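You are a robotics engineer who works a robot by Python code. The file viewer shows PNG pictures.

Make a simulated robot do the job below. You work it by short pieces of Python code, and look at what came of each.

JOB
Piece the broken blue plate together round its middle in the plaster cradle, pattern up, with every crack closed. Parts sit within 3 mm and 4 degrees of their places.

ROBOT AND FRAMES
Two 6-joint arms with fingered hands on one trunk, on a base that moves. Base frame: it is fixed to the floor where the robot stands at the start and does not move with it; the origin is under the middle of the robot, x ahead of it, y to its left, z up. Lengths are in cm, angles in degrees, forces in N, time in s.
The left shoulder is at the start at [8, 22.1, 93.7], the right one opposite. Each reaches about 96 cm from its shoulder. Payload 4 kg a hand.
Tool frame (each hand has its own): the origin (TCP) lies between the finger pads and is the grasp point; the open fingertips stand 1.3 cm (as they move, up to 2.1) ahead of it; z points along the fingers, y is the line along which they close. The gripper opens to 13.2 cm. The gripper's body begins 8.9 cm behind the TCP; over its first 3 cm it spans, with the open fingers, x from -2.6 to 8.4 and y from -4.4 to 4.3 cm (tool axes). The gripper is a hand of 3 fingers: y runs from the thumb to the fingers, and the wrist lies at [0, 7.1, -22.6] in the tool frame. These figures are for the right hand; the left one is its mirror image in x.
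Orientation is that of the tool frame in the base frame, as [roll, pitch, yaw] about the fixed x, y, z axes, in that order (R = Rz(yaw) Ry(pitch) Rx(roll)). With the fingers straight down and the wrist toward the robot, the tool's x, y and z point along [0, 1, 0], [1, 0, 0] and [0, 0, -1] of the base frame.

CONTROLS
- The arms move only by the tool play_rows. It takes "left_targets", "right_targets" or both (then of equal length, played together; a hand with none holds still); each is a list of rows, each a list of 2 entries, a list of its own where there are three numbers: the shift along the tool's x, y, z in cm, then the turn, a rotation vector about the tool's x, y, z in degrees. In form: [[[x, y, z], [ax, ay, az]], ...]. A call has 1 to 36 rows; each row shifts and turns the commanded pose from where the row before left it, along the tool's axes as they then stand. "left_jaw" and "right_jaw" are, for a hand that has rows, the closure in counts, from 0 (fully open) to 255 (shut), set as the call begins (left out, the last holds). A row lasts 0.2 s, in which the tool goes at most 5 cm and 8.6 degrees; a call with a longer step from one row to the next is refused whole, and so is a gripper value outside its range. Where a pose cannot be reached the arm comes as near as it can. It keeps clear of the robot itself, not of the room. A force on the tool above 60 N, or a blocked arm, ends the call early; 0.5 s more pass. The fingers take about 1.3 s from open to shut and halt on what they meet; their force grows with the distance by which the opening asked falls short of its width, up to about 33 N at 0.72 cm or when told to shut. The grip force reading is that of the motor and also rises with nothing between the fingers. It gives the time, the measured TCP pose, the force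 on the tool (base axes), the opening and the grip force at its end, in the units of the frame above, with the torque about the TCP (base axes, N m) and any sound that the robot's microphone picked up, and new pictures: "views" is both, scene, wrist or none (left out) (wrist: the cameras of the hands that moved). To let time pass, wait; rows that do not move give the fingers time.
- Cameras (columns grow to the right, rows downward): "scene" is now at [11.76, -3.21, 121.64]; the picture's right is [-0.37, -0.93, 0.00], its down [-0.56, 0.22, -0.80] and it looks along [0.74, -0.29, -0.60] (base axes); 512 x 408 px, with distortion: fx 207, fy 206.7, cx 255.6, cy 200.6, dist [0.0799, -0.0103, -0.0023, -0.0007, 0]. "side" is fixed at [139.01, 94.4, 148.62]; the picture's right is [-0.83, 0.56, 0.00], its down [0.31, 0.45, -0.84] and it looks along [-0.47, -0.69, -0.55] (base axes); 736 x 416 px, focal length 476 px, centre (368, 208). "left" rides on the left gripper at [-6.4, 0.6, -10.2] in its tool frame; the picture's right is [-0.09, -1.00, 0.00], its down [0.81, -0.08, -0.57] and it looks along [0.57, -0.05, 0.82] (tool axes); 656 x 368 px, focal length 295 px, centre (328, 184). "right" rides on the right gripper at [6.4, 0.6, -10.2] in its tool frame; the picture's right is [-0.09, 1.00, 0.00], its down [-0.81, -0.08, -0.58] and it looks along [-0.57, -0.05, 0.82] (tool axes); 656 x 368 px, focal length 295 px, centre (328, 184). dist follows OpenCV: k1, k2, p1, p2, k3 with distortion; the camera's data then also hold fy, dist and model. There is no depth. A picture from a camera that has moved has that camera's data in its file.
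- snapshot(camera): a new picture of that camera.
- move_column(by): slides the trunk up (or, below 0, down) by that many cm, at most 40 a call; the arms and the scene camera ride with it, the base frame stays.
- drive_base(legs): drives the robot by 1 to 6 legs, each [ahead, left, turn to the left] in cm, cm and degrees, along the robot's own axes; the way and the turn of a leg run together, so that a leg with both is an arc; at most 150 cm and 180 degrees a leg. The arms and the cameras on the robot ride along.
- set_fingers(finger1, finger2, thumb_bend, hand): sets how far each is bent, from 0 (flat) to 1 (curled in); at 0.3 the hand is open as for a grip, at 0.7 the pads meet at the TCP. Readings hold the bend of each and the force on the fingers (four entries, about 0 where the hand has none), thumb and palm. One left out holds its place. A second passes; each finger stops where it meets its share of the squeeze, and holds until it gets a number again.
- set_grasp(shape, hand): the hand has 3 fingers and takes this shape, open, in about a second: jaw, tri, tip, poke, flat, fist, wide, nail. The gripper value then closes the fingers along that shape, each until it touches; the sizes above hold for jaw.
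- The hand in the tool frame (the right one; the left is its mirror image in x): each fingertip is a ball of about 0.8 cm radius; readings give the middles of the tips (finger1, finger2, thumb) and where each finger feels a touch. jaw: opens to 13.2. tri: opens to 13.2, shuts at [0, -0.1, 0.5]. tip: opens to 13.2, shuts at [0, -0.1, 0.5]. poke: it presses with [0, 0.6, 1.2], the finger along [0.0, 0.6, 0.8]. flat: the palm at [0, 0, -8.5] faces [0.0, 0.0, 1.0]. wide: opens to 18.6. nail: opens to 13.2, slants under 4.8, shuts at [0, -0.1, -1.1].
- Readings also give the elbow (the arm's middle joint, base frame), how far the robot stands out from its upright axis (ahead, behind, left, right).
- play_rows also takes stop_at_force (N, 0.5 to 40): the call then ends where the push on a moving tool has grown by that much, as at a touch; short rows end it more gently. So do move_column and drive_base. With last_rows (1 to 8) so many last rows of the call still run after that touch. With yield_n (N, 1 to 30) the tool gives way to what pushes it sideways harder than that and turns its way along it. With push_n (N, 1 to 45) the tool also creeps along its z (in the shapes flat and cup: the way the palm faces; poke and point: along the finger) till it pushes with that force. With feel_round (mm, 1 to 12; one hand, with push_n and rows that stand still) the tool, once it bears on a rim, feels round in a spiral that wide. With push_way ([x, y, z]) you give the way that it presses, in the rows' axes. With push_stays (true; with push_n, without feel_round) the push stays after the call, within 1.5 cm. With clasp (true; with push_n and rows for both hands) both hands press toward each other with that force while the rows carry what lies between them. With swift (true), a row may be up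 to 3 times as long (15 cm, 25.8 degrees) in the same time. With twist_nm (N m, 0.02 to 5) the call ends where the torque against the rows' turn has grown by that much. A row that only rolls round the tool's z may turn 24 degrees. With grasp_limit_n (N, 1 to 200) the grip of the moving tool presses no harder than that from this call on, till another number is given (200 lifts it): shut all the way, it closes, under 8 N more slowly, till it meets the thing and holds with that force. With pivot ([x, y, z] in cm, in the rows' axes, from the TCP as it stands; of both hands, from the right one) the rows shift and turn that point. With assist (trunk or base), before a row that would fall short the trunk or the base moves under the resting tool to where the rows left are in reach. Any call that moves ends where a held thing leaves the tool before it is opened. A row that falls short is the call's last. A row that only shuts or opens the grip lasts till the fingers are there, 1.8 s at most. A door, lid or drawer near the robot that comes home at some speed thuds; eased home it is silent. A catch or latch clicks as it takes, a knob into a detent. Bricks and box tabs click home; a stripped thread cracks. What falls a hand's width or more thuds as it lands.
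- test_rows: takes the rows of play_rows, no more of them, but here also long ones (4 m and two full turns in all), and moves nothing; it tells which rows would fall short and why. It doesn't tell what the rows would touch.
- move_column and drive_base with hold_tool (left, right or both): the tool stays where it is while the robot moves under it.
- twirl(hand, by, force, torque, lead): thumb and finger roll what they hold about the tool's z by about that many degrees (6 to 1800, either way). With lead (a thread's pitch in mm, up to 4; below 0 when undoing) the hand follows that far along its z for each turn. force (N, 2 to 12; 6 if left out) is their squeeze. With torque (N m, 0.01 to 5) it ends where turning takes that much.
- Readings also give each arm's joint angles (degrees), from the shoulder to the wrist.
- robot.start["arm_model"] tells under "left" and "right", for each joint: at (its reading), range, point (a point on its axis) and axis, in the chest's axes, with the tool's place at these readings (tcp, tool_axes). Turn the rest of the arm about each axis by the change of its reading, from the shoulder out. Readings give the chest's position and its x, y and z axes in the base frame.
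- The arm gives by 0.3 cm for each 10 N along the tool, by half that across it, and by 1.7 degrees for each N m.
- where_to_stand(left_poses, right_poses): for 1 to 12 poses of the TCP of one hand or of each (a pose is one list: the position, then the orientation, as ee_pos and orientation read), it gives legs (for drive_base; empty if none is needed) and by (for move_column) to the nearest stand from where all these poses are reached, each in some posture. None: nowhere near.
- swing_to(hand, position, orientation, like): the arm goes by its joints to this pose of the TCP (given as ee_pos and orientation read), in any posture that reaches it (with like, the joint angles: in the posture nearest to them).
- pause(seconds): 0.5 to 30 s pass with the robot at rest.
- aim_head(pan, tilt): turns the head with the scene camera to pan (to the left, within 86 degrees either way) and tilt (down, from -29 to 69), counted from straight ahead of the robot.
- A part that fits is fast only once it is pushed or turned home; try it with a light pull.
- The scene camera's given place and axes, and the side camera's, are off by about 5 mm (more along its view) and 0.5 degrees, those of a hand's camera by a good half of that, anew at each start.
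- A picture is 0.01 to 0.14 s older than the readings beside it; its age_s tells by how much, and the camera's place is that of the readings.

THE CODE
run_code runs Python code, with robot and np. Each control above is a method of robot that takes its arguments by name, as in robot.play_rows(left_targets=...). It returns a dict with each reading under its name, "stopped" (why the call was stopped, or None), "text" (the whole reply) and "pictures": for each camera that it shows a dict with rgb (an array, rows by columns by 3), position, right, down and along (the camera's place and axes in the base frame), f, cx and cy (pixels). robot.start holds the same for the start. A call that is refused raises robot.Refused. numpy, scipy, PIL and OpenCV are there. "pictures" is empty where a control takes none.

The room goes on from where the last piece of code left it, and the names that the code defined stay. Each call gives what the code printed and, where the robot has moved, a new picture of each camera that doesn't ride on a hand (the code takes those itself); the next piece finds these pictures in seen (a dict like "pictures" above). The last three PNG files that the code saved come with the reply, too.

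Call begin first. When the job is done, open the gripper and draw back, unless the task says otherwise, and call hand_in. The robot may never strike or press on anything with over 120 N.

Request:
begin()

```text
The code runs in /workdir/runs/start0.
t: 0.0
left_ee_pos: [68.77, 44.43, 40.64]
left_orientation: [153.0, -9.4, 92.3]
left_contact_force: [1.1, -0.1, -0.7]
left_moment: [0.0, 0.0, -0.03]
left_grip_width: 13.2
left_grip_force: 0.0
left_shape: jaw
left_bend: [0.3, 0.3, 0.3]
left_finger forces: [0.1, 0.0, 0.0, 0.1, 0.0, 0.1]
left_fingertips: [[-1.18, 7.33, 0.52], [1.24, 7.35, 0.53], [-0.05, -7.47, 0.42]]
left_joint angles: [17.8, 36.4, 0.0, 56.4, -12.6, -102.4, -16.1]
left_elbow: [32.15, 29.85, 66.13]
right_ee_pos: [27.14, -20.52, 98.87]
right_orientation: [-180.0, 0.0, 90.0]
right_contact_force: [-0.5, -0.8, -0.1]
right_moment: [0.01, -0.03, -0.02]
right_grip_width: 13.18
right_grip_force: 0.0
right_shape: jaw
right_bend: [0.3, 0.3, 0.3]
right_finger forces: [0.0, 0.0, 0.0, 0.0, 0.0, 0.0]
right_fingertips: [[1.19, 7.38, 0.52], [-1.12, 7.42, 0.54], [0.03, -7.48, 0.41]]
right_joint angles: [-3.5, 76.5, 0.0, 129.3, -2.4, 114.4, 1.7]
right_elbow: [45.18, -19.58, 88.73]
trunk travel left (down, up): [-18.9, 65.1]
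robot x, y, heading: [-0.36, -0.26, 0.2]
stands out: [76.9, 29.0, 46.5, 29.6]
chest position: [0.24, 0.04, 94.11]
chest axes: [[1.0, 0.0, -0.0032], [0.0, 1.0, -0.0006], [0.0032, 0.0006, 1.0]]
head pan, tilt: [-21.4, 36.9]
at 0 s; pictures: scene, side
```

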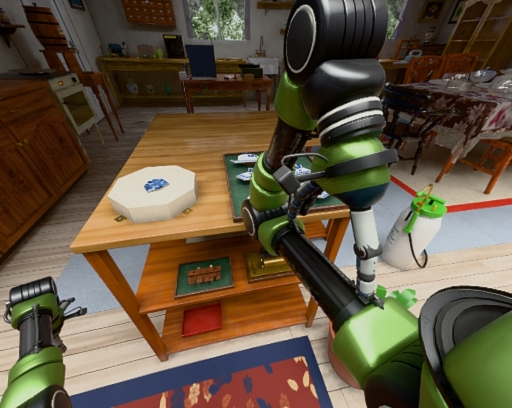

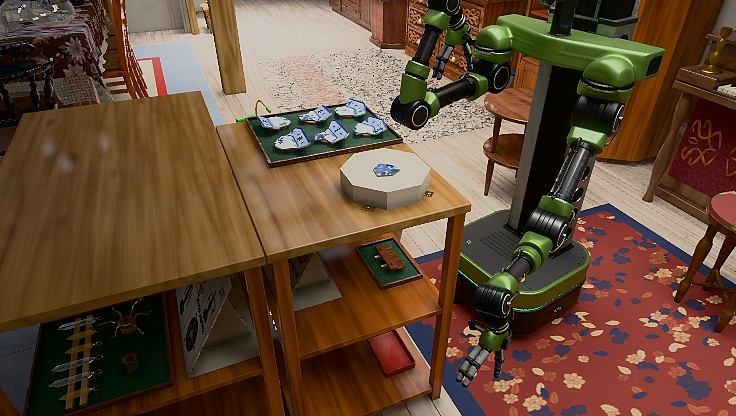

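```python
import numpy as np, cv2, time
from PIL import Image
print(robot.start.keys())
print(robot.start['arm_model'])
for k,p in robot.start['pictures'].items():
    print(k,{a:b for a,b in p.items() if a!='rgb'})
def save(a,name,box=None,s=1):
    if isinstance(a,dict): a=a['rgb']
    a=np.asarray(a)
    if box: a=a[box[1]:box[3],box[0]:box[2]]
    if s!=1: a=cv2.resize(a,None,fx=s,fy=s,interpolation=cv2.INTER_CUBIC)
    Image.fromarray(a.astype(np.uint8)).save(name)
save(robot.start['pictures']['side'],'a.png',(230,80,450,230),5)
save(robot.start['pictures']['scene'],'b.png',(90,120,370,260),4)
```

```text
dict_keys(['stopped', 'text', 't', 'left_ee_pos', 'left_orientation', 'left_contact_force', 'left_moment', 'left_grip_width', 'left_grip_force', 'left_shape', 'left_bend', 'left_finger forces', 'left_fingertips', 'left_joint angles', 'left_elbow', 'right_ee_pos', 'right_orientation', 'right_contact_force', 'right_moment', 'right_grip_width', 'right_grip_force', 'right_shape', 'right_bend', 'right_finger forces', 'right_fingertips', 'right_joint angles', 'right_elbow', 'trunk travel left (down, up)', 'robot x, y, heading', 'stands out', 'chest position', 'chest axes', 'head pan, tilt', 'pictures', 'arm_model'])
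{'left': {'at': [17.77, 36.35, 0.0, 56.36, -12.6, -102.4, -16.07], 'range': [[-107.0, 107.0], [-66.0, 124.0], [0.0, 0.0], [2.0, 147.0], [-164.0, 164.0], [-115.0, 115.0], [-172.0, 172.0]], 'point': [[7.66, 22.02, 10.01], [7.7, 22.03, -0.35], [14.08, 24.07, -9.39], [31.87, 29.76, -28.22], [42.46, 33.15, -31.45], [64.58, 40.24, -30.27], [63.02, 41.3, -37.01]], 'axis': [[-0.0032, -0.0006, 1.0], [0.3051, -0.9523, 0.0004], [0.0, 0.0, 0.0], [0.3051, -0.9523, 0.0004], [-0.9511, -0.3048, -0.0507], [0.3084, -0.9261, -0.2174], [0.2231, -0.1518, 0.9629]], 'slides': [False, False, False, False, False, False, False], 'tcp': [68.56, 44.24, -53.23], 'tool_axes': [[-0.0403, 0.9855, 0.1647], [0.8895, -0.0397, 0.4552], [0.4552, 0.1648, -0.875]]}, 'right': {'at': [-3.48, 76.5, 0.0, 129.28, -2.45, 114.38, 1.66], 'range': [[-107.0, 107.0], [-66.0, 124.0], [0.0, 0.0], [2.0, 147.0], [-164.0, 164.0], [-115.0, 115.0], [-172.0, 172.0]], 'point': [[7.66, -22.14, 9.99], [7.7, -22.14, -0.37], [18.63, -21.47, -2.96], [44.99, -19.87, -5.31], [43.62, -19.95, 6.19], [33.45, -20.58, 27.09], [28.98, -20.58, 21.71]], 'axis': [[0.0032, 0.0006, -1.0], [0.0607, -0.9982, -0.0004], [0.0, 0.0, 0.0], [0.0607, -0.9982, -0.0004], [-0.4371, -0.0269, 0.899], [0.0223, -0.9996, -0.0191], [-0.6386, 0.0004, -0.7696]], 'slides': [False, False, False, False, False, False, False], 'tcp': [26.5, -20.57, 4.5], 'tool_axes': [[0.0, 1.0, 0.0006], [1.0, 0.0, 0.0055], [0.0055, 0.0006, -1.0]]}}
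scene {'position': array([ 11.76,  -3.21, 121.64]), 'right': array([-0.3653, -0.9309,  0.0017]), 'down': array([-0.5621,  0.2191, -0.7975]), 'along': array([ 0.742 , -0.2923, -0.6033]), 'f': 207.0, 'cx': 255.6, 'cy': 200.6, 'fy': 206.7, 'dist': array([ 0.0799, -0.0103, -0.0023, -0.0007,  0.    ]), 'model': 'radial', 'age_s': 0.027}
right {'position': array([ 27.73, -14.18, 108.98]), 'right': array([ 9.958e-01, -9.220e-02, -7.000e-04]), 'down': array([-0.0748, -0.8131,  0.5772]), 'along': array([-0.0538, -0.5747, -0.8166]), 'f': 295.3, 'cx': 328.0, 'cy': 184.0, 'age_s': 0.036}
left {'position': array([65.  , 36.27, 48.94]), 'right': array([-0.8849, -0.0525, -0.463 ]), 'down': array([-0.3585,  0.7114,  0.6045]), 'along': array([ 0.2976,  0.7008, -0.6482]), 'f': 295.3, 'cx': 328.0, 'cy': 184.0, 'age_s': 0.04}
side {'position': array([139.01,  94.4 , 148.62]), 'right': array([-0.8267,  0.5626,  0.    ]), 'down': array([ 0.3094,  0.4547, -0.8352]), 'along': array([-0.4699, -0.6905, -0.55  ]), 'f': 475.7, 'cx': 368.0, 'cy': 208.0, 'age_s': 0.029}
at 0 s; pictures: a.png, b.png
```

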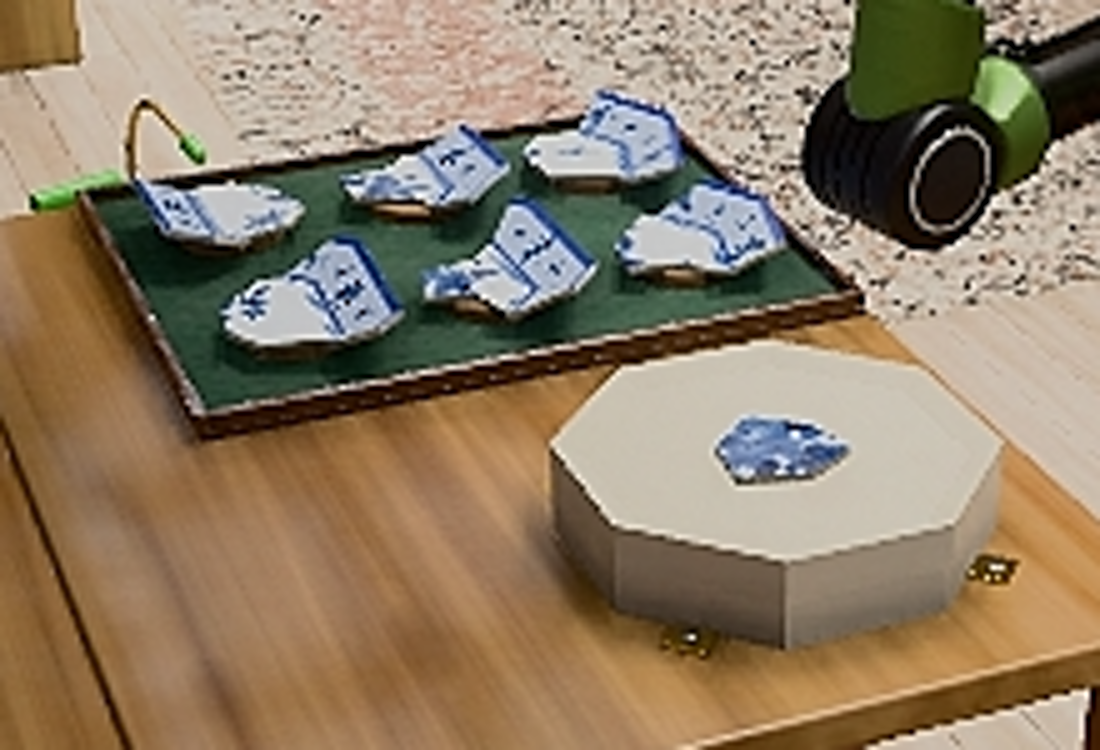

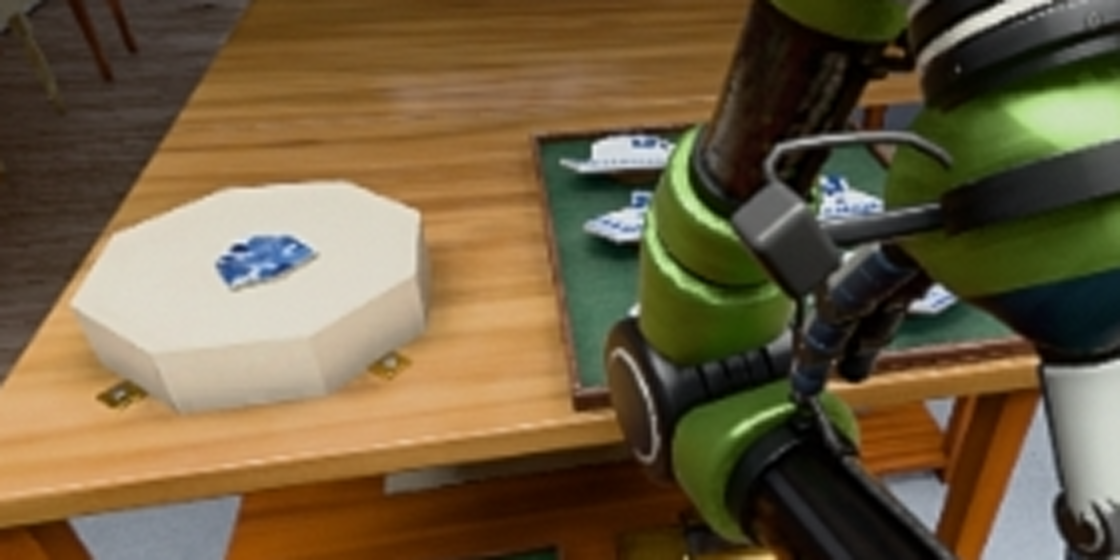

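```python
from scipy.spatial.transform import Rotation as Rot
np.set_printoptions(precision=2,suppress=True,linewidth=150)
def ray(p,u,v):
    fy=p.get('fy',p['f'])
    if 'dist' in p:
        K=np.array([[p['f'],0,p['cx']],[0,fy,p['cy']],[0,0,1]])
        x,y=cv2.undistortPoints(np.array([[[u,v]]],float),K,np.array(p['dist']))[0,0]
    else: x,y=(u-p['cx'])/p['f'],(v-p['cy'])/fy
    d=p['along']+x*p['right']+y*p['down']
    return np.array(p['position'],float),d/np.linalg.norm(d)
def onz(p,u,v,z):
    o,d=ray(p,u,v); return o+d*(z-o[2])/d[2]
def tri(obs):
    A=np.zeros((3,3));b=np.zeros(3);rs=[ray(*o) for o in obs]
    for o,d in rs:
        M=np.eye(3)-np.outer(d,d);A+=M;b+=M@o
    X=np.linalg.solve(A,b)
    return X,[round(float(np.linalg.norm(np.cross(X-o,d))),2) for o,d in rs]
def proj(p,X):
    X=np.asarray(X,float)-p['position']
    x=X@p['right'];y=X@p['down'];z=X@p['along'];x=x/z;y=y/z
    if 'dist' in p:
        k1,k2,p1,p2,k3=p['dist'];r2=x*x+y*y;k=1+k1*r2+k2*r2**2+k3*r2**3
        x,y=x*k+2*p1*x*y+p2*(r2+2*x*x),y*k+p1*(r2+2*y*y)+2*p2*x*y
    return np.stack([p['cx']+p['f']*x,p['cy']+p.get('fy',p['f'])*y],-1)
S0=robot.start['pictures']['scene'];D0=robot.start['pictures']['side']
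def sc(u,v): return (S0,90+u/4-.375,120+v/4-.375)
def sd(u,v): return (D0,230+u/5-.4,80+v/5-.4)
print('middle',tri([sc(264,260),sd(780,450)]))
print('bracket',tri([sc(120,395),sd(990,570)]))
print('tray near-left',tri([sc(578,398),sd(862,292)]))
print('tray far-left',tri([sc(535,135),sd(203,418)]))
print('table corner',tri([(S0,69,247),(D0,471,205)]))
for n,(u,v) in enumerate([(310,305),(510,270),(700,235),(220,215),(430,175),(600,145)]):
    print(n,onz(*sd(u,v),77))
```

```text
middle (array([72.35,  5.02, 87.36]), [0.19, 0.19])
bracket (array([65.77, 15.1 , 82.71]), [0.26, 0.26])
tray near-left (array([ 52.51, -13.23,  84.23]), [0.29, 0.29])
tray far-left (array([ 94.16, -20.98,  84.26]), [0.27, 0.27])
table corner (array([59.45, 24.7 , 82.08]), [0.12, 0.12])
0 [ 75.8  -45.85  77.  ]
1 [ 61.3  -43.02  77.  ]
2 [ 46.53 -40.44  77.  ]
3 [ 74.31 -63.82  77.  ]
4 [ 57.45 -61.78  77.  ]
5 [ 43.15 -59.58  77.  ]
at 0 s; pictures: none, as the robot has not moved
```

```python
r=robot.move_column(by=28)
print(r['text'])
r=robot.aim_head(pan=-15,tilt=50)
print(r['text'])
```

```text
t: 4.0
left_ee_pos: [68.89, 44.26, 68.66]
left_orientation: [153.1, -9.3, 92.2]
left_contact_force: [-0.7, 0.4, -1.4]
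left_moment: [0.01, 0.0, -0.02]
left_grip_width: 13.2
left_grip_force: 0.0
left_shape: jaw
left_bend: [0.3, 0.3, 0.3]
left_finger forces: [0.0, 0.0, 0.0, 0.1, 0.1, 0.1]
left_fingertips: [[-1.18, 7.33, 0.52], [1.24, 7.35, 0.53], [-0.05, -7.47, 0.42]]
left_joint angles: [17.8, 36.3, 0.0, 56.6, -12.6, -102.7, -16.2]
left_elbow: [32.09, 29.61, 93.18]
right_ee_pos: [27.21, -20.31, 126.67]
right_orientation: [-180.0, 0.1, 90.0]
right_contact_force: [0.0, -0.1, 0.3]
right_moment: [0.01, 0.0, 0.02]
right_grip_width: 13.18
right_grip_force: 0.1
right_shape: jaw
right_bend: [0.3, 0.3, 0.3]
right_finger forces: [0.0, 0.1, 0.1, 0.1, 0.0, 0.1]
right_fingertips: [[1.19, 7.38, 0.52], [-1.12, 7.42, 0.54], [0.03, -7.48, 0.41]]
right_joint angles: [-3.6, 76.7, 0.0, 129.2, -2.5, 114.2, 1.8]
right_elbow: [45.23, -19.65, 116.48]
trunk travel left (down, up): [-46.9, 37.1]
robot x, y, heading: [-0.36, -0.26, 0.2]
stands out: [76.9, 29.0, 46.6, 29.6]
chest position: [0.35, 0.08, 121.81]
chest axes: [[1.0, 0.0, -0.0033], [0.0, 1.0, -0.0006], [0.0033, 0.0006, 1.0]]
head pan, tilt: [-21.4, 36.9]
t: 5.2
left_ee_pos: [68.92, 44.39, 68.69]
left_orientation: [153.0, -9.3, 92.3]
left_contact_force: [-0.5, 0.9, -0.2]
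left_moment: [-0.02, 0.0, -0.01]
left_grip_width: 13.2
left_grip_force: 0.2
left_shape: jaw
left_bend: [0.3, 0.3, 0.3]
left_finger forces: [0.0, 0.0, 0.0, 0.1, 0.0, 0.1]
left_fingertips: [[-1.18, 7.33, 0.52], [1.24, 7.35, 0.53], [-0.05, -7.47, 0.42]]
left_joint angles: [17.8, 36.3, 0.0, 56.8, -12.6, -102.8, -16.2]
left_elbow: [31.93, 29.84, 93.47]
right_ee_pos: [27.23, -20.4, 126.77]
right_orientation: [-180.0, 0.1, 90.0]
right_contact_force: [0.2, 0.4, 0.1]
right_moment: [0.0, -0.02, 0.02]
right_grip_width: 13.18
right_grip_force: 0.2
right_shape: jaw
right_bend: [0.3, 0.3, 0.3]
right_finger forces: [0.0, 0.0, 0.1, 0.1, 0.0, 0.0]
right_fingertips: [[1.19, 7.38, 0.52], [-1.12, 7.42, 0.54], [0.03, -7.48, 0.41]]
right_joint angles: [-3.6, 76.8, 0.0, 129.1, -2.5, 114.2, 1.8]
right_elbow: [45.56, -19.43, 116.54]
trunk travel left (down, up): [-46.9, 37.1]
robot x, y, heading: [-0.36, -0.26, 0.2]
stands out: [76.9, 29.0, 46.6, 29.6]
chest position: [0.35, 0.08, 121.81]
chest axes: [[1.0, 0.0, -0.0033], [0.0, 1.0, -0.0006], [0.0033, 0.0006, 1.0]]
head pan, tilt: [-15.0, 50.0]
at 5 s; pictures: scene, side
```

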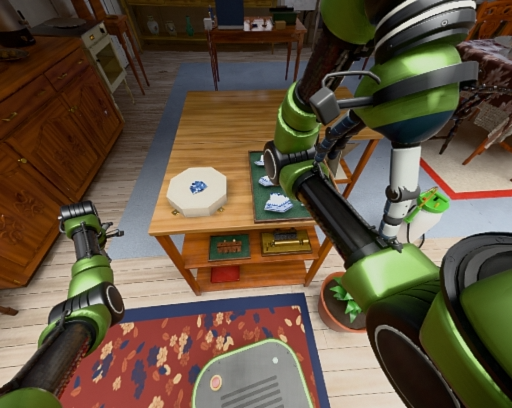

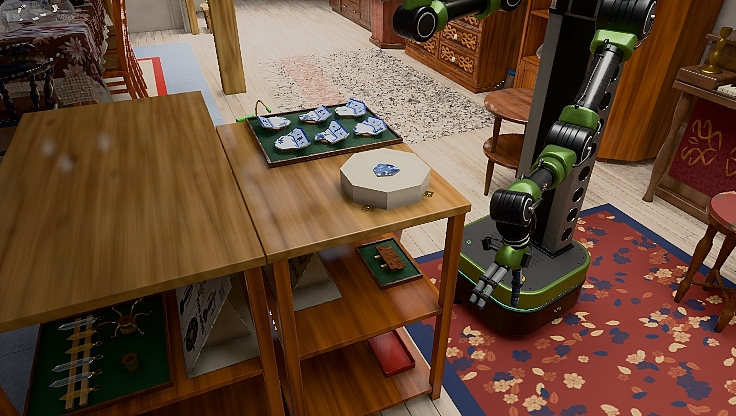

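```python
from scipy.optimize import least_squares
AM=robot.start['arm_model']
def fk(h,q,full=False):
    m=AM[h];R=np.eye(3);t=np.zeros(3);pts=[]
    for i in range(7):
        a=np.array(m['axis'][i]);p=np.array(m['point'][i])
        pts.append(R@p+t)
        if np.linalg.norm(a)<.5: continue
        Ri=Rot.from_rotvec(a/np.linalg.norm(a)*np.radians(q[i]-m['at'][i])).as_matrix()
        t=t+R@(p-Ri@p);R=R@Ri
    P=R@np.array(m['tcp'])+t;T=R@np.array(m['tool_axes']).T
    return (P,T,pts) if full else (P,T)
def RM(o): return Rot.from_euler('xyz',o,degrees=True).as_matrix()
def EU(R): return Rot.from_matrix(R).as_euler('xyz',degrees=True)
last=r
def chest(r=None):
    r=r or last
    return np.array(r['chest position']),np.array(r['chest axes']).T
IDX=[0,1,3,4,5,6]
def ik(h,P,R,q0,ch=None):
    c,C=ch or chest()
    Pl=C.T@(np.array(P)-c);Rl=C.T@R
    rg=np.array(AM[h]['range'])[IDX]
    def f(x):
        q=np.zeros(7);q[IDX]=x;p,T=fk(h,q)
        return np.r_[p-Pl,20*Rot.from_matrix(T@Rl.T).as_rotvec()]
    s=least_squares(f,np.clip(np.array(q0,float)[IDX],rg[:,0]+.1,rg[:,1]-.1),bounds=(rg[:,0],rg[:,1]),max_nfev=40)
    q=np.zeros(7);q[IDX]=s.x
    return q,np.linalg.norm(s.fun)
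for h in ['left','right']:
    P,T=fk(h,r[h+'_joint angles']);c,C=chest();print(C@P+c,EU(C@T),r[h+'_ee_pos'])
def down(yaw): return RM([180,0,yaw])
q0=r['right_joint angles']
for P in [(72,5,88),(60,-28,86),(80,-48,86)]:
    print(P)
    for yaw in range(-90,271,30):
        best=None
        for g in [q0,[0,50,0,60,0,90,0],[0,50,0,60,30,90,90],[0,50,0,60,-30,90,-90]]:
            q,e=ik('right',P,down(yaw),g)
            if best is None or e<best[1]-1e-3:best=(q,e)
        print(yaw,best[0].round(),round(best[1],2), (C@fk('right',best[0],True)[2][3]+c).round())
```

```text
[68.71 44.3  68.54] [152.73  -9.42  92.3 ] [68.92, 44.39, 68.69]
[ 26.8  -20.46 126.41] [179.94   0.06  89.97] [27.23, -20.4, 126.77]
(72, 5, 88)
-90 [-25.  48.   0.  67. 164.  79.  23.] 0.0 [36. -9. 99.]
-60 [ -19.   47.    0.   68. -164.   76.  -12.] 2.95 [ 37. -12.  99.]
-30 [ -19.   50.    0.   64. -155.   82.  -37.] 0.0 [ 37. -12. 100.]
0 [ -17.   56.    0.   52. -142.   93.  -66.] 0.0 [ 40. -12. 104.]
30 [ -17.   68.    0.   27. -140.  102.  -96.] 0.0 [ 43. -11. 111.]
60 [ -19.   76.    0.   12. -149.  110. -127.] 1.69 [ 43. -10. 116.]
90 [ -21.   79.    0.    6. -164.  115. -156.] 3.13 [ 43.  -9. 118.]
120 [-26.  80.   0.   4. 164. 115. 169.] 5.38 [ 42.  -5. 119.]
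150 [-26.  76.   0.  11. 156. 115. 141.] 2.52 [ 42.  -6. 116.]
180 [-28.  76.   0.  12. 144. 104. 114.] 0.78 [ 41.  -5. 116.]
210 [-29.  61.   0.  41. 139.  99.  81.] 0.0 [ 38.  -5. 107.]
240 [-28.  53.   0.  58. 147.  88.  52.] 0.0 [ 36.  -7. 102.]
270 [-25.  48.   0.  67. 164.  79.  23.] 0.0 [36. -9. 99.]
(60, -28, 86)
-90 [  12.   22.    0.  110. -164.   93.   -8.] 2.9 [ 25. -26.  88.]
-60 [  12.   24.    0.  108. -154.   99.  -30.] 0.0 [ 26. -26.  89.]
-30 [  14.   28.    0.  101. -139.  110.  -53.] 0.0 [ 28. -27.  90.]
0 [  15.   28.    0.   97. -131.  115.  -74.] 4.0 [ 28. -27.  90.]
30 [  13.   25.    0.   97. -133.  115.  -98.] 10.5 [ 27. -26.  89.]
60 [   9.   18.    0.  103. -153.  115. -137.] 15.91 [ 23. -24.  87.]
90 [  4.  15.   0. 105. 164. 115. 164.] 17.49 [ 21. -23.  86.]
120 [  2.  21.   0. 100. 141. 115. 117.] 13.86 [ 25. -23.  88.]
150 [ -1.  27.   0.  96. 131. 115.  87.] 7.68 [ 28. -22.  90.]
180 [ -1.  29.   0.  97. 133. 115.  65.] 1.26 [ 30. -22.  91.]
210 [ -0.  26.   0. 104. 145. 105.  43.] 0.0 [ 28. -22.  89.]
240 [  3.  23.   0. 109. 163.  95.  20.] 0.0 [ 26. -23.  88.]
270 [  12.   22.    0.  110. -164.   93.   -8.] 2.9 [ 25. -26.  88.]
(80, -48, 86)
-90 [  22.   64.    0.   32. -164.   59.  -25.] 0.0 [ 41. -35. 109.]
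-60 [  24.   74.    0.   12. -145.   63.  -64.] 0.79 [ 42. -37. 115.]
-30 [  25.   74.    0.   12. -140.   78.  -91.] 3.0 [ 42. -38. 115.]
0 [  25.   75.    0.   12. -144.   92. -115.] 5.27 [ 42. -37. 115.]
30 [  23.   75.    0.   12. -156.  104. -141.] 7.08 [ 42. -37. 115.]
60 [  23.   74.    0.   14. -164.  111. -167.] 8.67 [ 42. -37. 115.]
90 [ 17.  75.   0.  13. 164. 109. 159.] 7.9 [ 44. -33. 115.]
120 [ 16.  75.   0.  12. 151. 100. 132.] 6.58 [ 44. -32. 115.]
150 [ 15.  74.   0.  12. 142.  88. 108.] 4.57 [ 44. -32. 115.]
180 [ 15.  74.   0.  12. 140.  73.  83.] 2.25 [ 44. -32. 115.]
210 [ 16.  74.   0.  12. 149.  59.  54.] 0.2 [ 44. -32. 115.]
240 [ 18.  79.   0.   2. 164.  44.  21.] 1.3 [ 44. -33. 118.]
270 [  22.   64.    0.   32. -164.   59.  -25.] 0.0 [ 41. -35. 109.]
at 5 s; pictures: none, as the robot has not moved
```

```python
def RB(h):
    s=1 if h=='right' else -1
    return None
# camera in the tool frame from the start data
CAM={}
for h in ['left','right']:
    p=robot.start['pictures'][h];R=RM(robot.start[h+'_orientation']);P=np.array(robot.start[h+'_ee_pos'])
    CAM[h]=(R.T@(p['position']-P),R.T@np.stack([p['right'],p['down'],p['along']],1))
    print(CAM[h])
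def campose(h,C,yaw,target=None):
    # camera at C, looking down (or at target); yaw as of the tool
    t,M=CAM[h]
    R=down(yaw)
    a=R@M[:,2]
    w=np.array([0,0,-1.]) if target is None else (np.array(target,float)-C)/np.linalg.norm(np.array(target,float)-C)
    ax=np.cross(a,w);R=Rot.from_rotvec(ax/np.linalg.norm(ax)*np.arccos(a@w)).as_matrix()@R
    return np.array(C)-R@t,R
def sols(h,P,R,ch=None):
    out=[]
    for g in [[0,40,0,60,0,-80,0],[0,40,0,60,30,-80,120],[0,40,0,60,-30,-80,-120],[0,40,0,60,140,80,60],[0,40,0,60,-140,80,-60]]:
        q,e=ik(h,P,R,g,ch)
        if e<.05 and not any(np.abs(q-o).max()<2 for o in out): out.append(q)
    return out
c,C=chest()
for dz in [0,15,30]:
  for Cc in [(72,5,112),(60,-28,110),(78,-45,110)]:
    for yaw in [-150,-90,-30,30,90,150]:
        P,R=campose('right',Cc,yaw)
        print(dz,Cc,yaw,[list(q.round().astype(int).tolist()) for q in sols('right',P,R,(c+[0,0,dz],C))])
```

```text
(array([ -6.54,   0.66, -10.32]), array([[-0.09,  0.81,  0.57],
       [-1.  , -0.08, -0.05],
       [ 0.  , -0.58,  0.82]]))
(array([  6.34,   0.59, -10.11]), array([[-0.09, -0.81, -0.57],
       [ 1.  , -0.07, -0.05],
       [ 0.  , -0.58,  0.82]]))
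0 (72, 5, 112) -150 []
0 (72, 5, 112) -90 [[-34, 70, 0, 38, -45, -88, -166], [-34, 70, 0, 38, 135, 88, 14]]
0 (72, 5, 112) -30 [[-29, 47, 0, 86, -5, -84, 135]]
0 (72, 5, 112) 30 [[-16, 48, 0, 84, 45, -103, 85], [-16, 48, 0, 84, -135, 103, -95]]
0 (72, 5, 112) 90 []
0 (72, 5, 112) 150 []
0 (60, -28, 110) -150 []
0 (60, -28, 110) -90 [[-8, 32, 0, 111, -33, -102, 156], [-8, 32, 0, 111, 147, 102, -24]]
0 (60, -28, 110) -30 [[7, 24, 0, 127, 23, -105, 115], [7, 24, 0, 127, -157, 105, -65]]
0 (60, -28, 110) 30 []
0 (60, -28, 110) 90 []
0 (60, -28, 110) 150 []
0 (78, -45, 110) -150 []
0 (78, -45, 110) -90 [[9, 56, 0, 63, -21, -75, 155], [9, 56, 0, 63, 159, 75, -25]]
0 (78, -45, 110) -30 [[21, 49, 0, 78, 32, -88, 96], [21, 49, 0, 78, -148, 88, -84]]
0 (78, -45, 110) 30 [[29, 72, 0, 31, 50, -115, 35], [29, 71, 0, 31, -130, 115, -145]]
0 (78, -45, 110) 90 []
0 (78, -45, 110) 150 []
15 (72, 5, 112) -150 []
15 (72, 5, 112) -90 []
15 (72, 5, 112) -30 [[-29, 36, 0, 79, -5, -66, 136]]
15 (72, 5, 112) 30 [[-16, 37, 0, 77, 44, -90, 72], [-16, 37, 0, 77, -136, 90, -108]]
15 (72, 5, 112) 90 []
15 (72, 5, 112) 150 []
15 (60, -28, 110) -150 [[-5, 39, 0, 70, -52, -111, -147], [-5, 39, 0, 70, 128, 111, 33]]
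15 (60, -28, 110) -90 [[-8, 18, 0, 103, -32, -84, 167], [-8, 18, 0, 103, 148, 84, -13]]
15 (60, -28, 110) -30 [[7, 8, 0, 119, 22, -82, 106], [7, 8, 0, 119, -158, 82, -74]]
15 (60, -28, 110) 30 []
15 (60, -28, 110) 90 []
15 (60, -28, 110) 150 []
15 (78, -45, 110) -150 []
15 (78, -45, 110) -90 [[9, 48, 0, 52, -24, -58, 163], [9, 48, 0, 52, 156, 58, -17]]
15 (78, -45, 110) -30 [[21, 39, 0, 69, 33, -72, 86], [21, 39, 0, 69, -147, 72, -94]]
15 (78, -45, 110) 30 []
15 (78, -45, 110) 90 []
15 (78, -45, 110) 150 []
30 (72, 5, 112) -150 []
30 (72, 5, 112) -90 []
30 (72, 5, 112) -30 [[-29, 32, 0, 59, -7, -43, 139]]
30 (72, 5, 112) 30 [[-16, 34, 0, 56, 46, -74, 56], [-16, 34, 0, 57, -134, 74, -124]]
30 (72, 5, 112) 90 []
30 (72, 5, 112) 150 []
30 (60, -28, 110) -150 [[-5, 39, 0, 44, -47, -94, -127], [-5, 39, 0, 44, 133, 95, 53]]
30 (60, -28, 110) -90 [[-8, 13, 0, 85, 144, 64, 1]]
30 (60, -28, 110) -30 [[7, 1, 0, 100, 26, -59, 95], [7, 1, 0, 100, -154, 59, -85]]
30 (60, -28, 110) 30 [[21, 14, 0, 83, 49, -106, 36], [21, 14, 0, 83, -131, 106, -144]]
30 (60, -28, 110) 90 []
30 (60, -28, 110) 150 []
30 (78, -45, 110) -150 []
30 (78, -45, 110) -90 []
30 (78, -45, 110) -30 [[21, 40, 0, 43, 42, -52, 68], [21, 40, 0, 43, -138, 52, -112]]
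30 (78, -45, 110) 30 []
30 (78, -45, 110) 90 []
30 (78, -45, 110) 150 []
at 5 s; pictures: none, as the robot has not moved
```

```python
def upd(r):
    global last
    last=r; return r
def brief(r,h='right'):
    print('t',r['t'],'stopped',r['stopped'],'| pos',r[h+'_ee_pos'],r[h+'_orientation'],'F',r[h+'_contact_force'],'w',r[h+'_grip_width'],'gf',r[h+'_grip_force'],'q',r[h+'_joint angles'])
upd(robot.move_column(by=15));brief(last)
P,R=campose('right',(66,-35,122),-30)
ss=sols('right',P,R);print(P,EU(R),ss)
try:
    upd(robot.swing_to(hand='right',position=P.tolist(),orientation=EU(R).tolist(),like=ss[0].tolist()));brief(last)
except robot.Refused as e: print(e)
r=robot.snapshot(camera='right');print(r.keys())
PIC={}
PIC['t0']=r['pictures']['right'];save(PIC['t0'],'a.png',s=2)
```

```text
t 7.7 stopped None | pos [27.3, -20.31, 141.81] [-180.0, 0.1, 90.0] F [-0.1, -0.6, -0.5] w 13.18 gf 0.3 q [-3.6, 76.4, 0.0, 129.4, -2.5, 114.3, 1.8]
[ 66.52 -35.37 110.07] [176.23 -35.08 -28.81] [array([ 14.95,  27.58,   0.  , 112.35,  27.81, -97.14, 106.53]), array([  14.97,   27.57,    0.  ,  112.37, -152.18,   97.16,  -73.48])]
it found no way there; nothing moved
dict_keys(['stopped', 'text', 'taken', 'pictures'])
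at 8 s; pictures: scene, side, a.png
```

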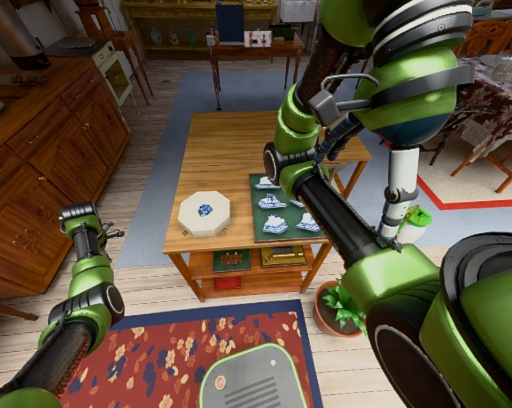

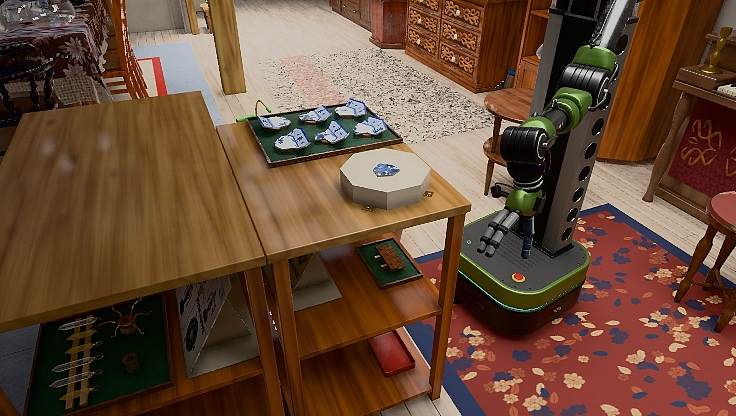

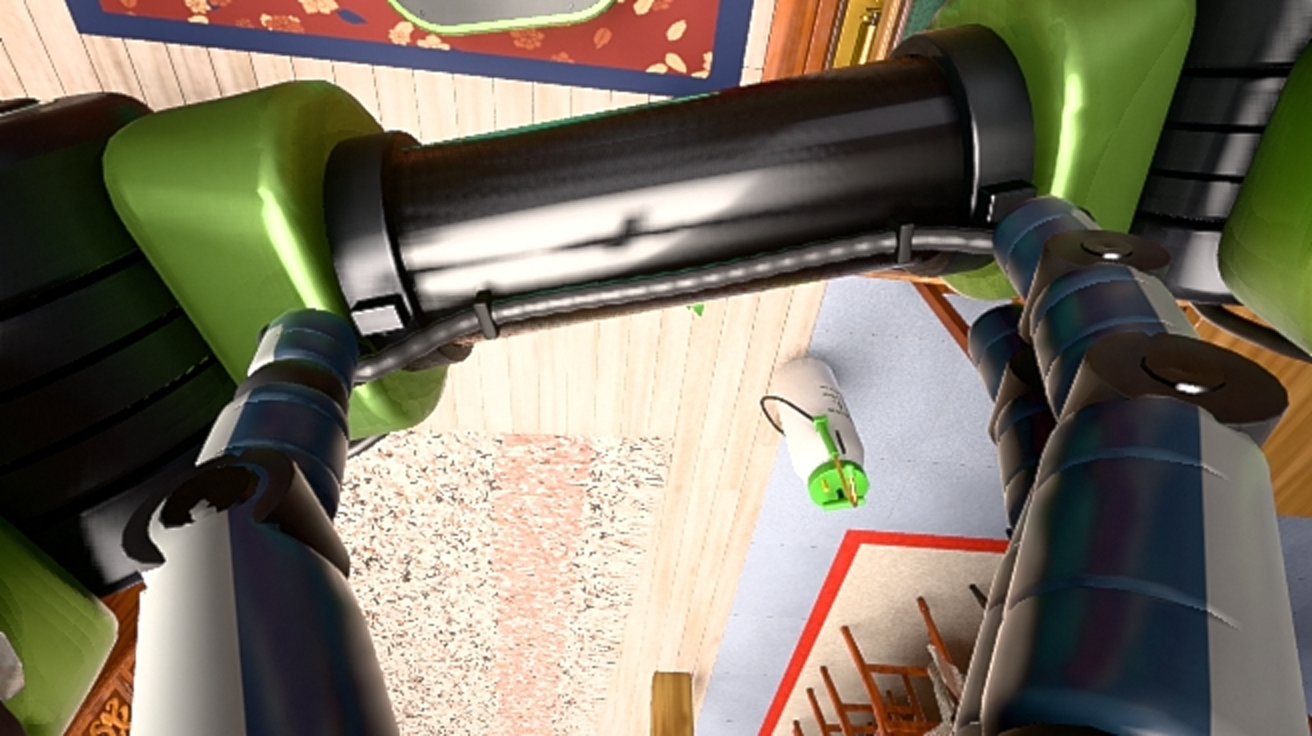

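```python
def fkw(h,q):
    c,C=chest();P,T,pts=fk(h,q,True);return C@P+c,C@T,[C@p+c for p in pts]
qa=np.array(last['right_joint angles']);qb=ss[0]
for s in np.linspace(0,1,11):
    q=qa+(qb-qa)*s;P_,T_,pts=fkw('right',q);print(round(s,1),q.round(),P_.round(),pts[3].round(),pts[5].round())
```

```text
0.0 [ -4.  76.   0. 129.  -2. 114.   2.] [ 27. -21. 141.] [ 45. -20. 131.] [ 34. -20. 164.]
0.1 [ -2.  72.   0. 128.   1.  93.  12.] [ 21. -24. 145.] [ 45. -21. 128.] [ 37. -21. 162.]
0.2 [  0.  67.   0. 126.   4.  72.  23.] [ 18. -27. 153.] [ 44. -22. 125.] [ 40. -22. 159.]
0.3 [  2.  62.   0. 124.   7.  51.  33.] [ 21. -30. 162.] [ 43. -23. 122.] [ 43. -23. 157.]
0.4 [  4.  57.   0. 123.  10.  30.  44.] [ 30. -33. 169.] [ 42. -24. 119.] [ 46. -25. 153.]
0.5 [  6.  52.   0. 121.  13.   9.  54.] [ 43. -35. 171.] [ 40. -25. 117.] [ 48. -26. 150.]
0.6 [  8.  47.   0. 119.  16. -13.  65.] [ 57. -36. 167.] [ 38. -26. 114.] [ 50. -28. 146.]
0.7 [  9.  42.   0. 117.  19. -34.  75.] [ 68. -37. 156.] [ 36. -27. 111.] [ 51. -29. 142.]
0.8 [ 11.  37.   0. 116.  22. -55.  86.] [ 74. -37. 141.] [ 33. -27. 109.] [ 52. -31. 138.]
0.9 [ 13.  32.   0. 114.  25. -76.  96.] [ 74. -37. 124.] [ 31. -27. 107.] [ 52. -32. 133.]
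1.0 [ 15.  28.   0. 112.  28. -97. 107.] [ 67. -35. 110.] [ 28. -27. 105.] [ 52. -34. 129.]
at 8 s; pictures: none, as the robot has not moved
```

```python
def swq(h,q):
    P_,T_,_=fkw(h,q)
    upd(robot.swing_to(hand=h,position=P_.tolist(),orientation=EU(T_).tolist(),like=list(map(float,q))));brief(last,h)
for s in [.35,.6,.8,1.0]:
    try: swq('right',qa+(qb-qa)*s)
    except robot.Refused as e: print(s,e);break
def snap(name=None,h='right'):
    p=robot.snapshot(camera=h)['pictures'][h]
    if name: PIC[name]=p
    return p
save(snap('t0'),'a.png',s=2)
```

```text
0.35 it found no way there; nothing moved
at 8 s; pictures: scene, side, a.png
```

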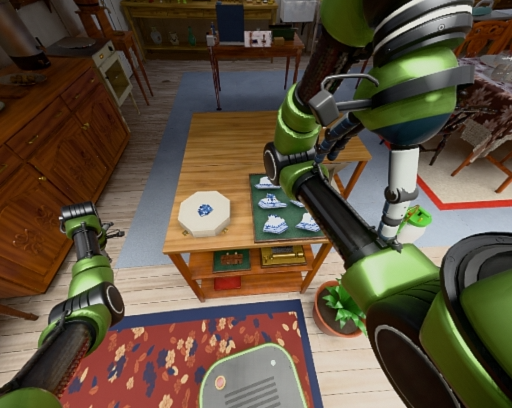

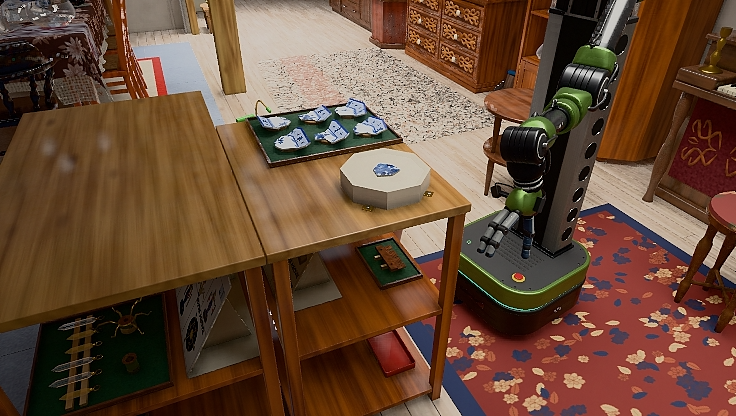

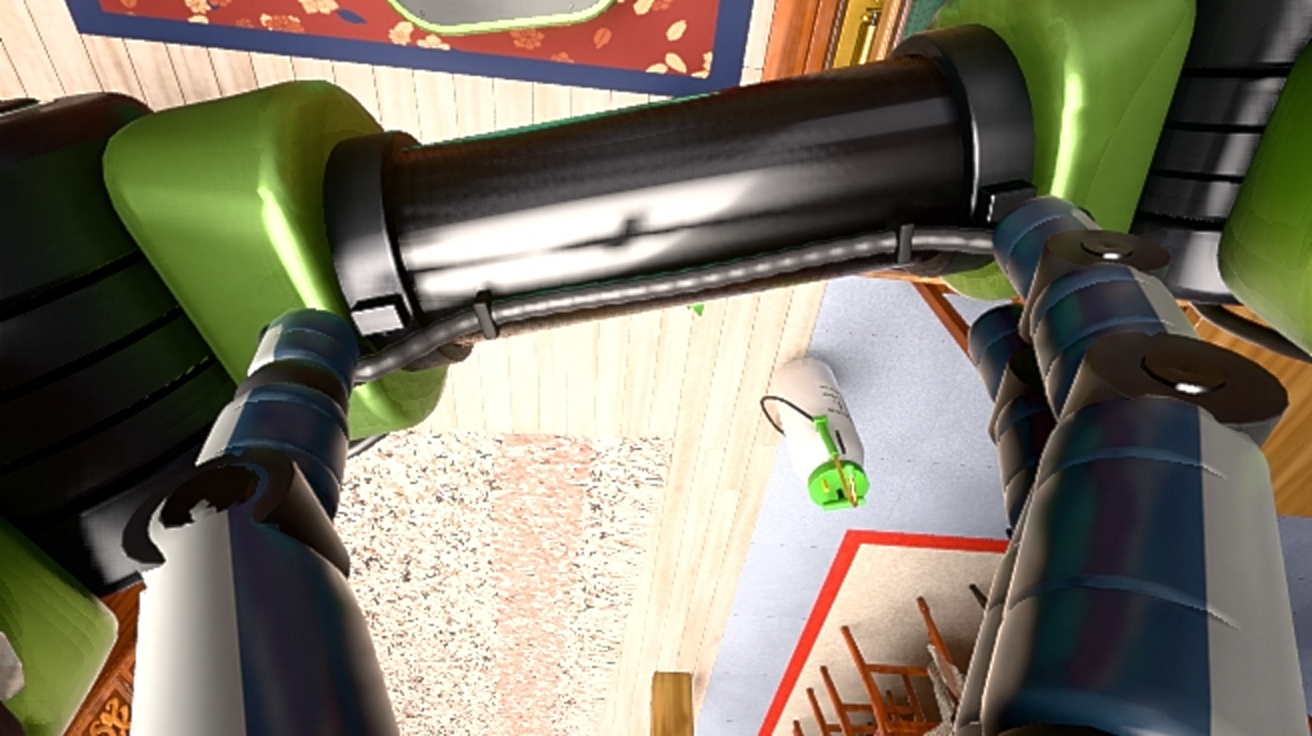

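```python
way=[[2,70,0,100,-2.5,108,2],[5,62,0,100,3,60,20],[8,52,0,102,10,15,45],[10,44,0,106,17,-35,70],[13,34,0,112,24,-75,95],qb]
for q in way: print(fkw('right',q)[0])
for q in way:
    try: swq('right',np.array(q,float))
    except robot.Refused as e: print(q,e);break
save(snap('t0'),'a.png',s=2)
```

```text
[ 34.04 -22.56 148.36]
[ 36.   -28.88 164.17]
[ 55.84 -37.28 167.67]
[ 75.62 -39.34 151.  ]
[ 74.79 -37.1  124.99]
[ 66.52 -35.37 110.07]
t 10.0 stopped None | pos [34.12, -22.58, 148.42] [-138.1, 2.3, 85.3] F [-0.3, 0.3, -0.3] w 13.18 gf 0.0 q [2.1, 69.4, 0.0, 101.0, -2.3, 107.8, 2.0]
[5, 62, 0, 100, 3, 60, 20] it found no way there; nothing moved
at 10 s; pictures: scene, side, a.png
```

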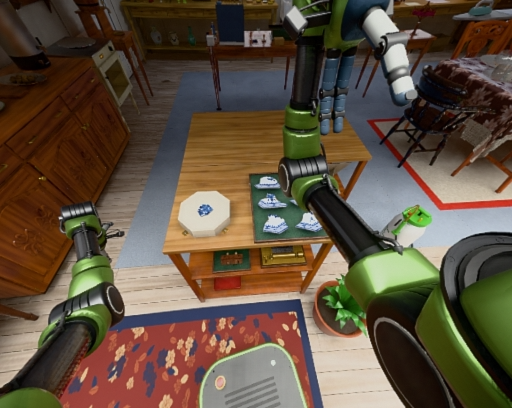

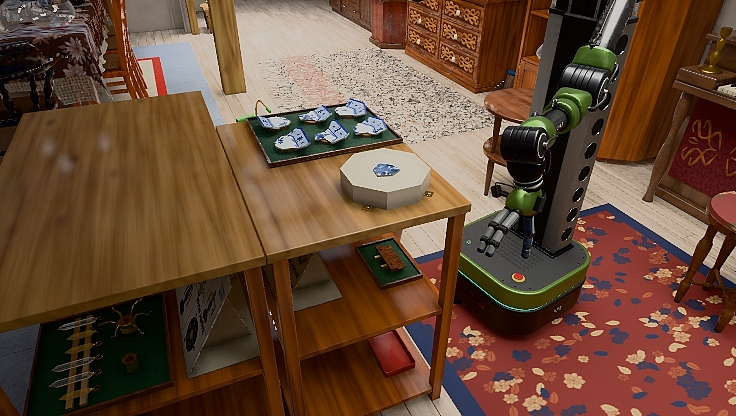

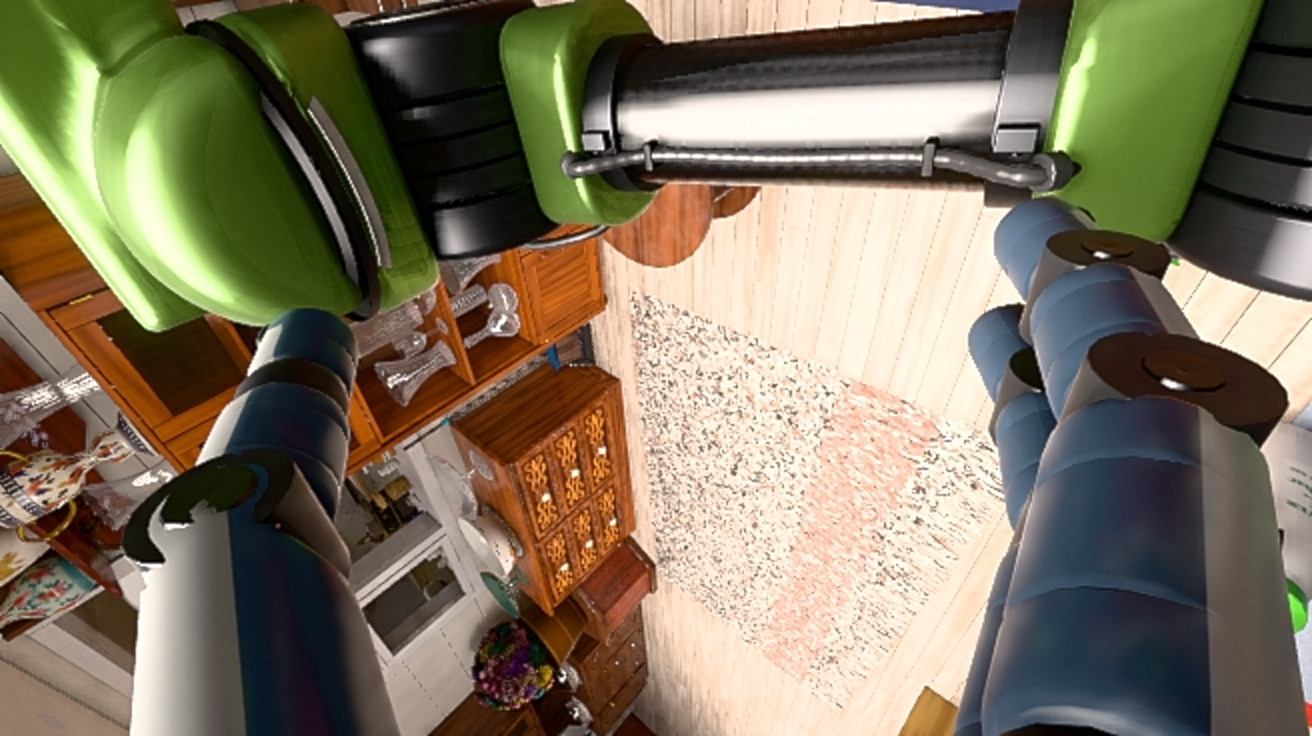

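```python
way=[[8,38,0,90,-2.5,100,2],[10,34,0,88,3,45,25],[12,32,0,92,15,-25,60],[13,32,0,105,24,-70,90],qb]
for q in way: print(fkw('right',q)[0],fkw('right',q)[2][3],fkw('right',q)[2][5])
for q in way:
    try: swq('right',np.array(q,float))
    except robot.Refused as e: print(q,e);break
save(snap('t0'),'a.png',s=2)
```

```text
[ 41.01 -26.2  135.33] [ 34.   -25.76 109.42] [ 63.   -29.84 127.47]
[ 58.67 -36.07 145.48] [ 31.93 -26.32 107.66] [ 62.46 -31.71 122.56]
[ 80.67 -43.96 129.15] [ 30.76 -26.94 106.84] [ 60.57 -33.27 122.81]
[ 77.05 -37.99 119.4 ] [ 30.67 -27.33 106.84] [ 56.11 -33.2  129.25]
[ 66.52 -35.39 110.06] [ 28.2  -27.48 105.15] [ 52.28 -33.91 128.87]
[8, 38, 0, 90, -2.5, 100, 2] it found no way there; nothing moved
at 10 s; pictures: scene, side, a.png
```

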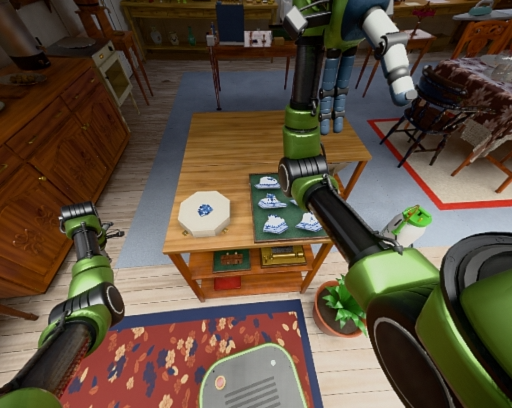

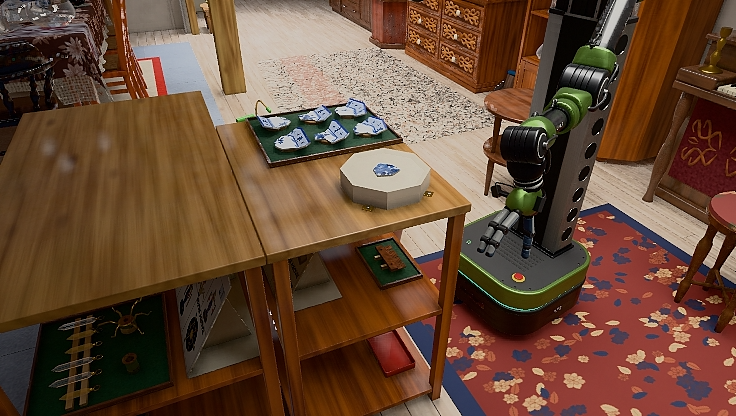

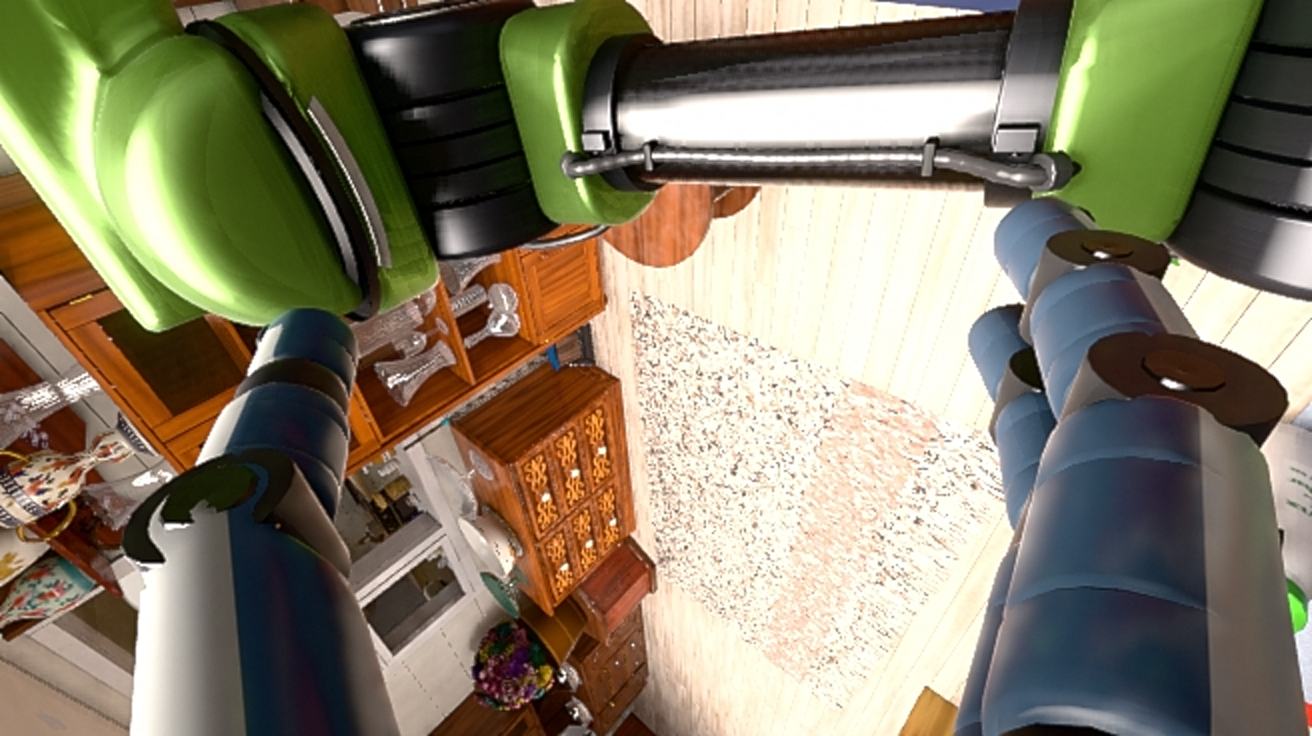

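```python
def pose(h='right',r=None):
    r=r or last
    return np.array(r[h+'_ee_pos'],float),RM(r[h+'_orientation'])
def rows_from(poses):
    out=[]
    for (P0,R0),(P1,R1) in zip(poses[:-1],poses[1:]):
        out.append([(R0.T@(P1-P0)).tolist(),np.degrees(Rot.from_matrix(R0.T@R1).as_rotvec()).tolist()])
    return out
def jrows(h,qs,step=5):
    ps=[]
    for a,b in zip(qs[:-1],qs[1:]):
        a=np.array(a,float);b=np.array(b,float)
        n=int(np.ceil(np.abs(b-a).max()/step))
        for s in np.arange(n)/n: ps.append(fkw(h,a+(b-a)*s)[:2])
    ps.append(fkw(h,np.array(qs[-1],float))[:2])
    return rows_from(ps)
rw=jrows('right',[last['right_joint angles']]+way[:2],4)
print(len(rw),max(np.linalg.norm(x[0]) for x in rw),max(np.linalg.norm(x[1]) for x in rw))
print(robot.test_rows(right_targets=rw[:36])['text'])
```

```text
22 2.15894289286088 6.323077440133985
every row is in reach
right fingertips at the last pose, as now bent (base frame): [[52.0, -36.3, 142.8], [52.7, -38.6, 142.5], [65.2, -34.8, 149.7]]
at 10 s; pictures: scene, side
```

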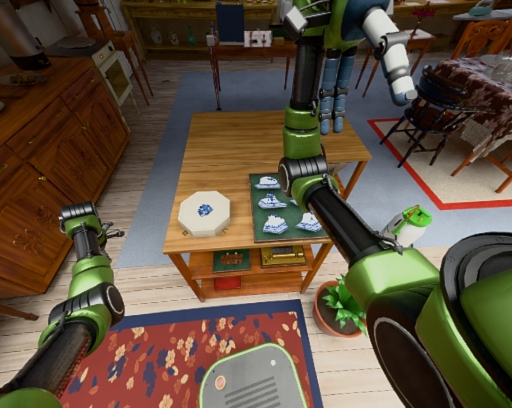

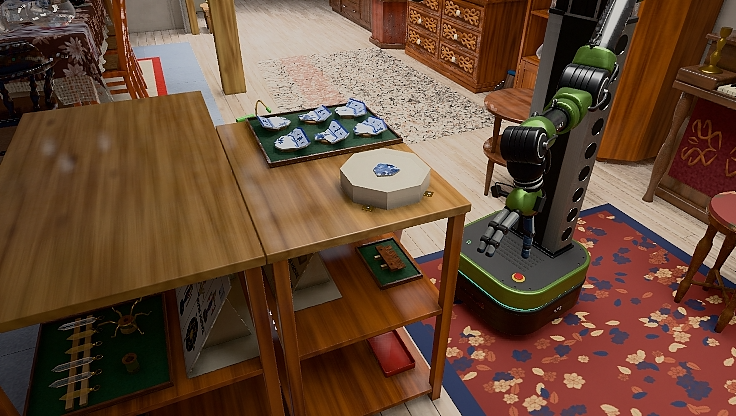

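```python
upd(robot.play_rows(right_targets=rw));brief(last)
rw=jrows('right',[last['right_joint angles']]+way[2:],4.5)
print(len(rw),max(np.linalg.norm(x[0]) for x in rw),max(np.linalg.norm(x[1]) for x in rw))
tt=robot.test_rows(right_targets=rw[:36])['text'];print(tt)
if 'every row is in reach' in tt:
    upd(robot.play_rows(right_targets=rw[:36]));brief(last)
save(snap('t0'),'a.png',s=2)
```

```text
t 15.1 stopped None | pos [59.01, -36.15, 145.69] [-29.1, -8.0, 105.9] F [-1.1, -0.2, -0.9] w 13.18 gf 0.0 q [10.0, 33.8, 0.0, 88.2, 3.2, 44.8, 24.7]
33 2.127184594799862 5.107497981199685
every row is in reach
right fingertips at the last pose, as now bent (base frame): [[64.1, -42.4, 111.1], [62.4, -41.4, 109.8], [70.9, -29.1, 109.7]]
t 22.8 stopped None | pos [66.64, -35.48, 110.41] [176.1, -35.1, -28.9] F [-0.4, 0.3, -0.7] w 13.18 gf 0.0 q [15.1, 27.6, 0.0, 112.4, 27.7, -97.1, 106.3]
at 23 s; pictures: scene, side, a.png
```

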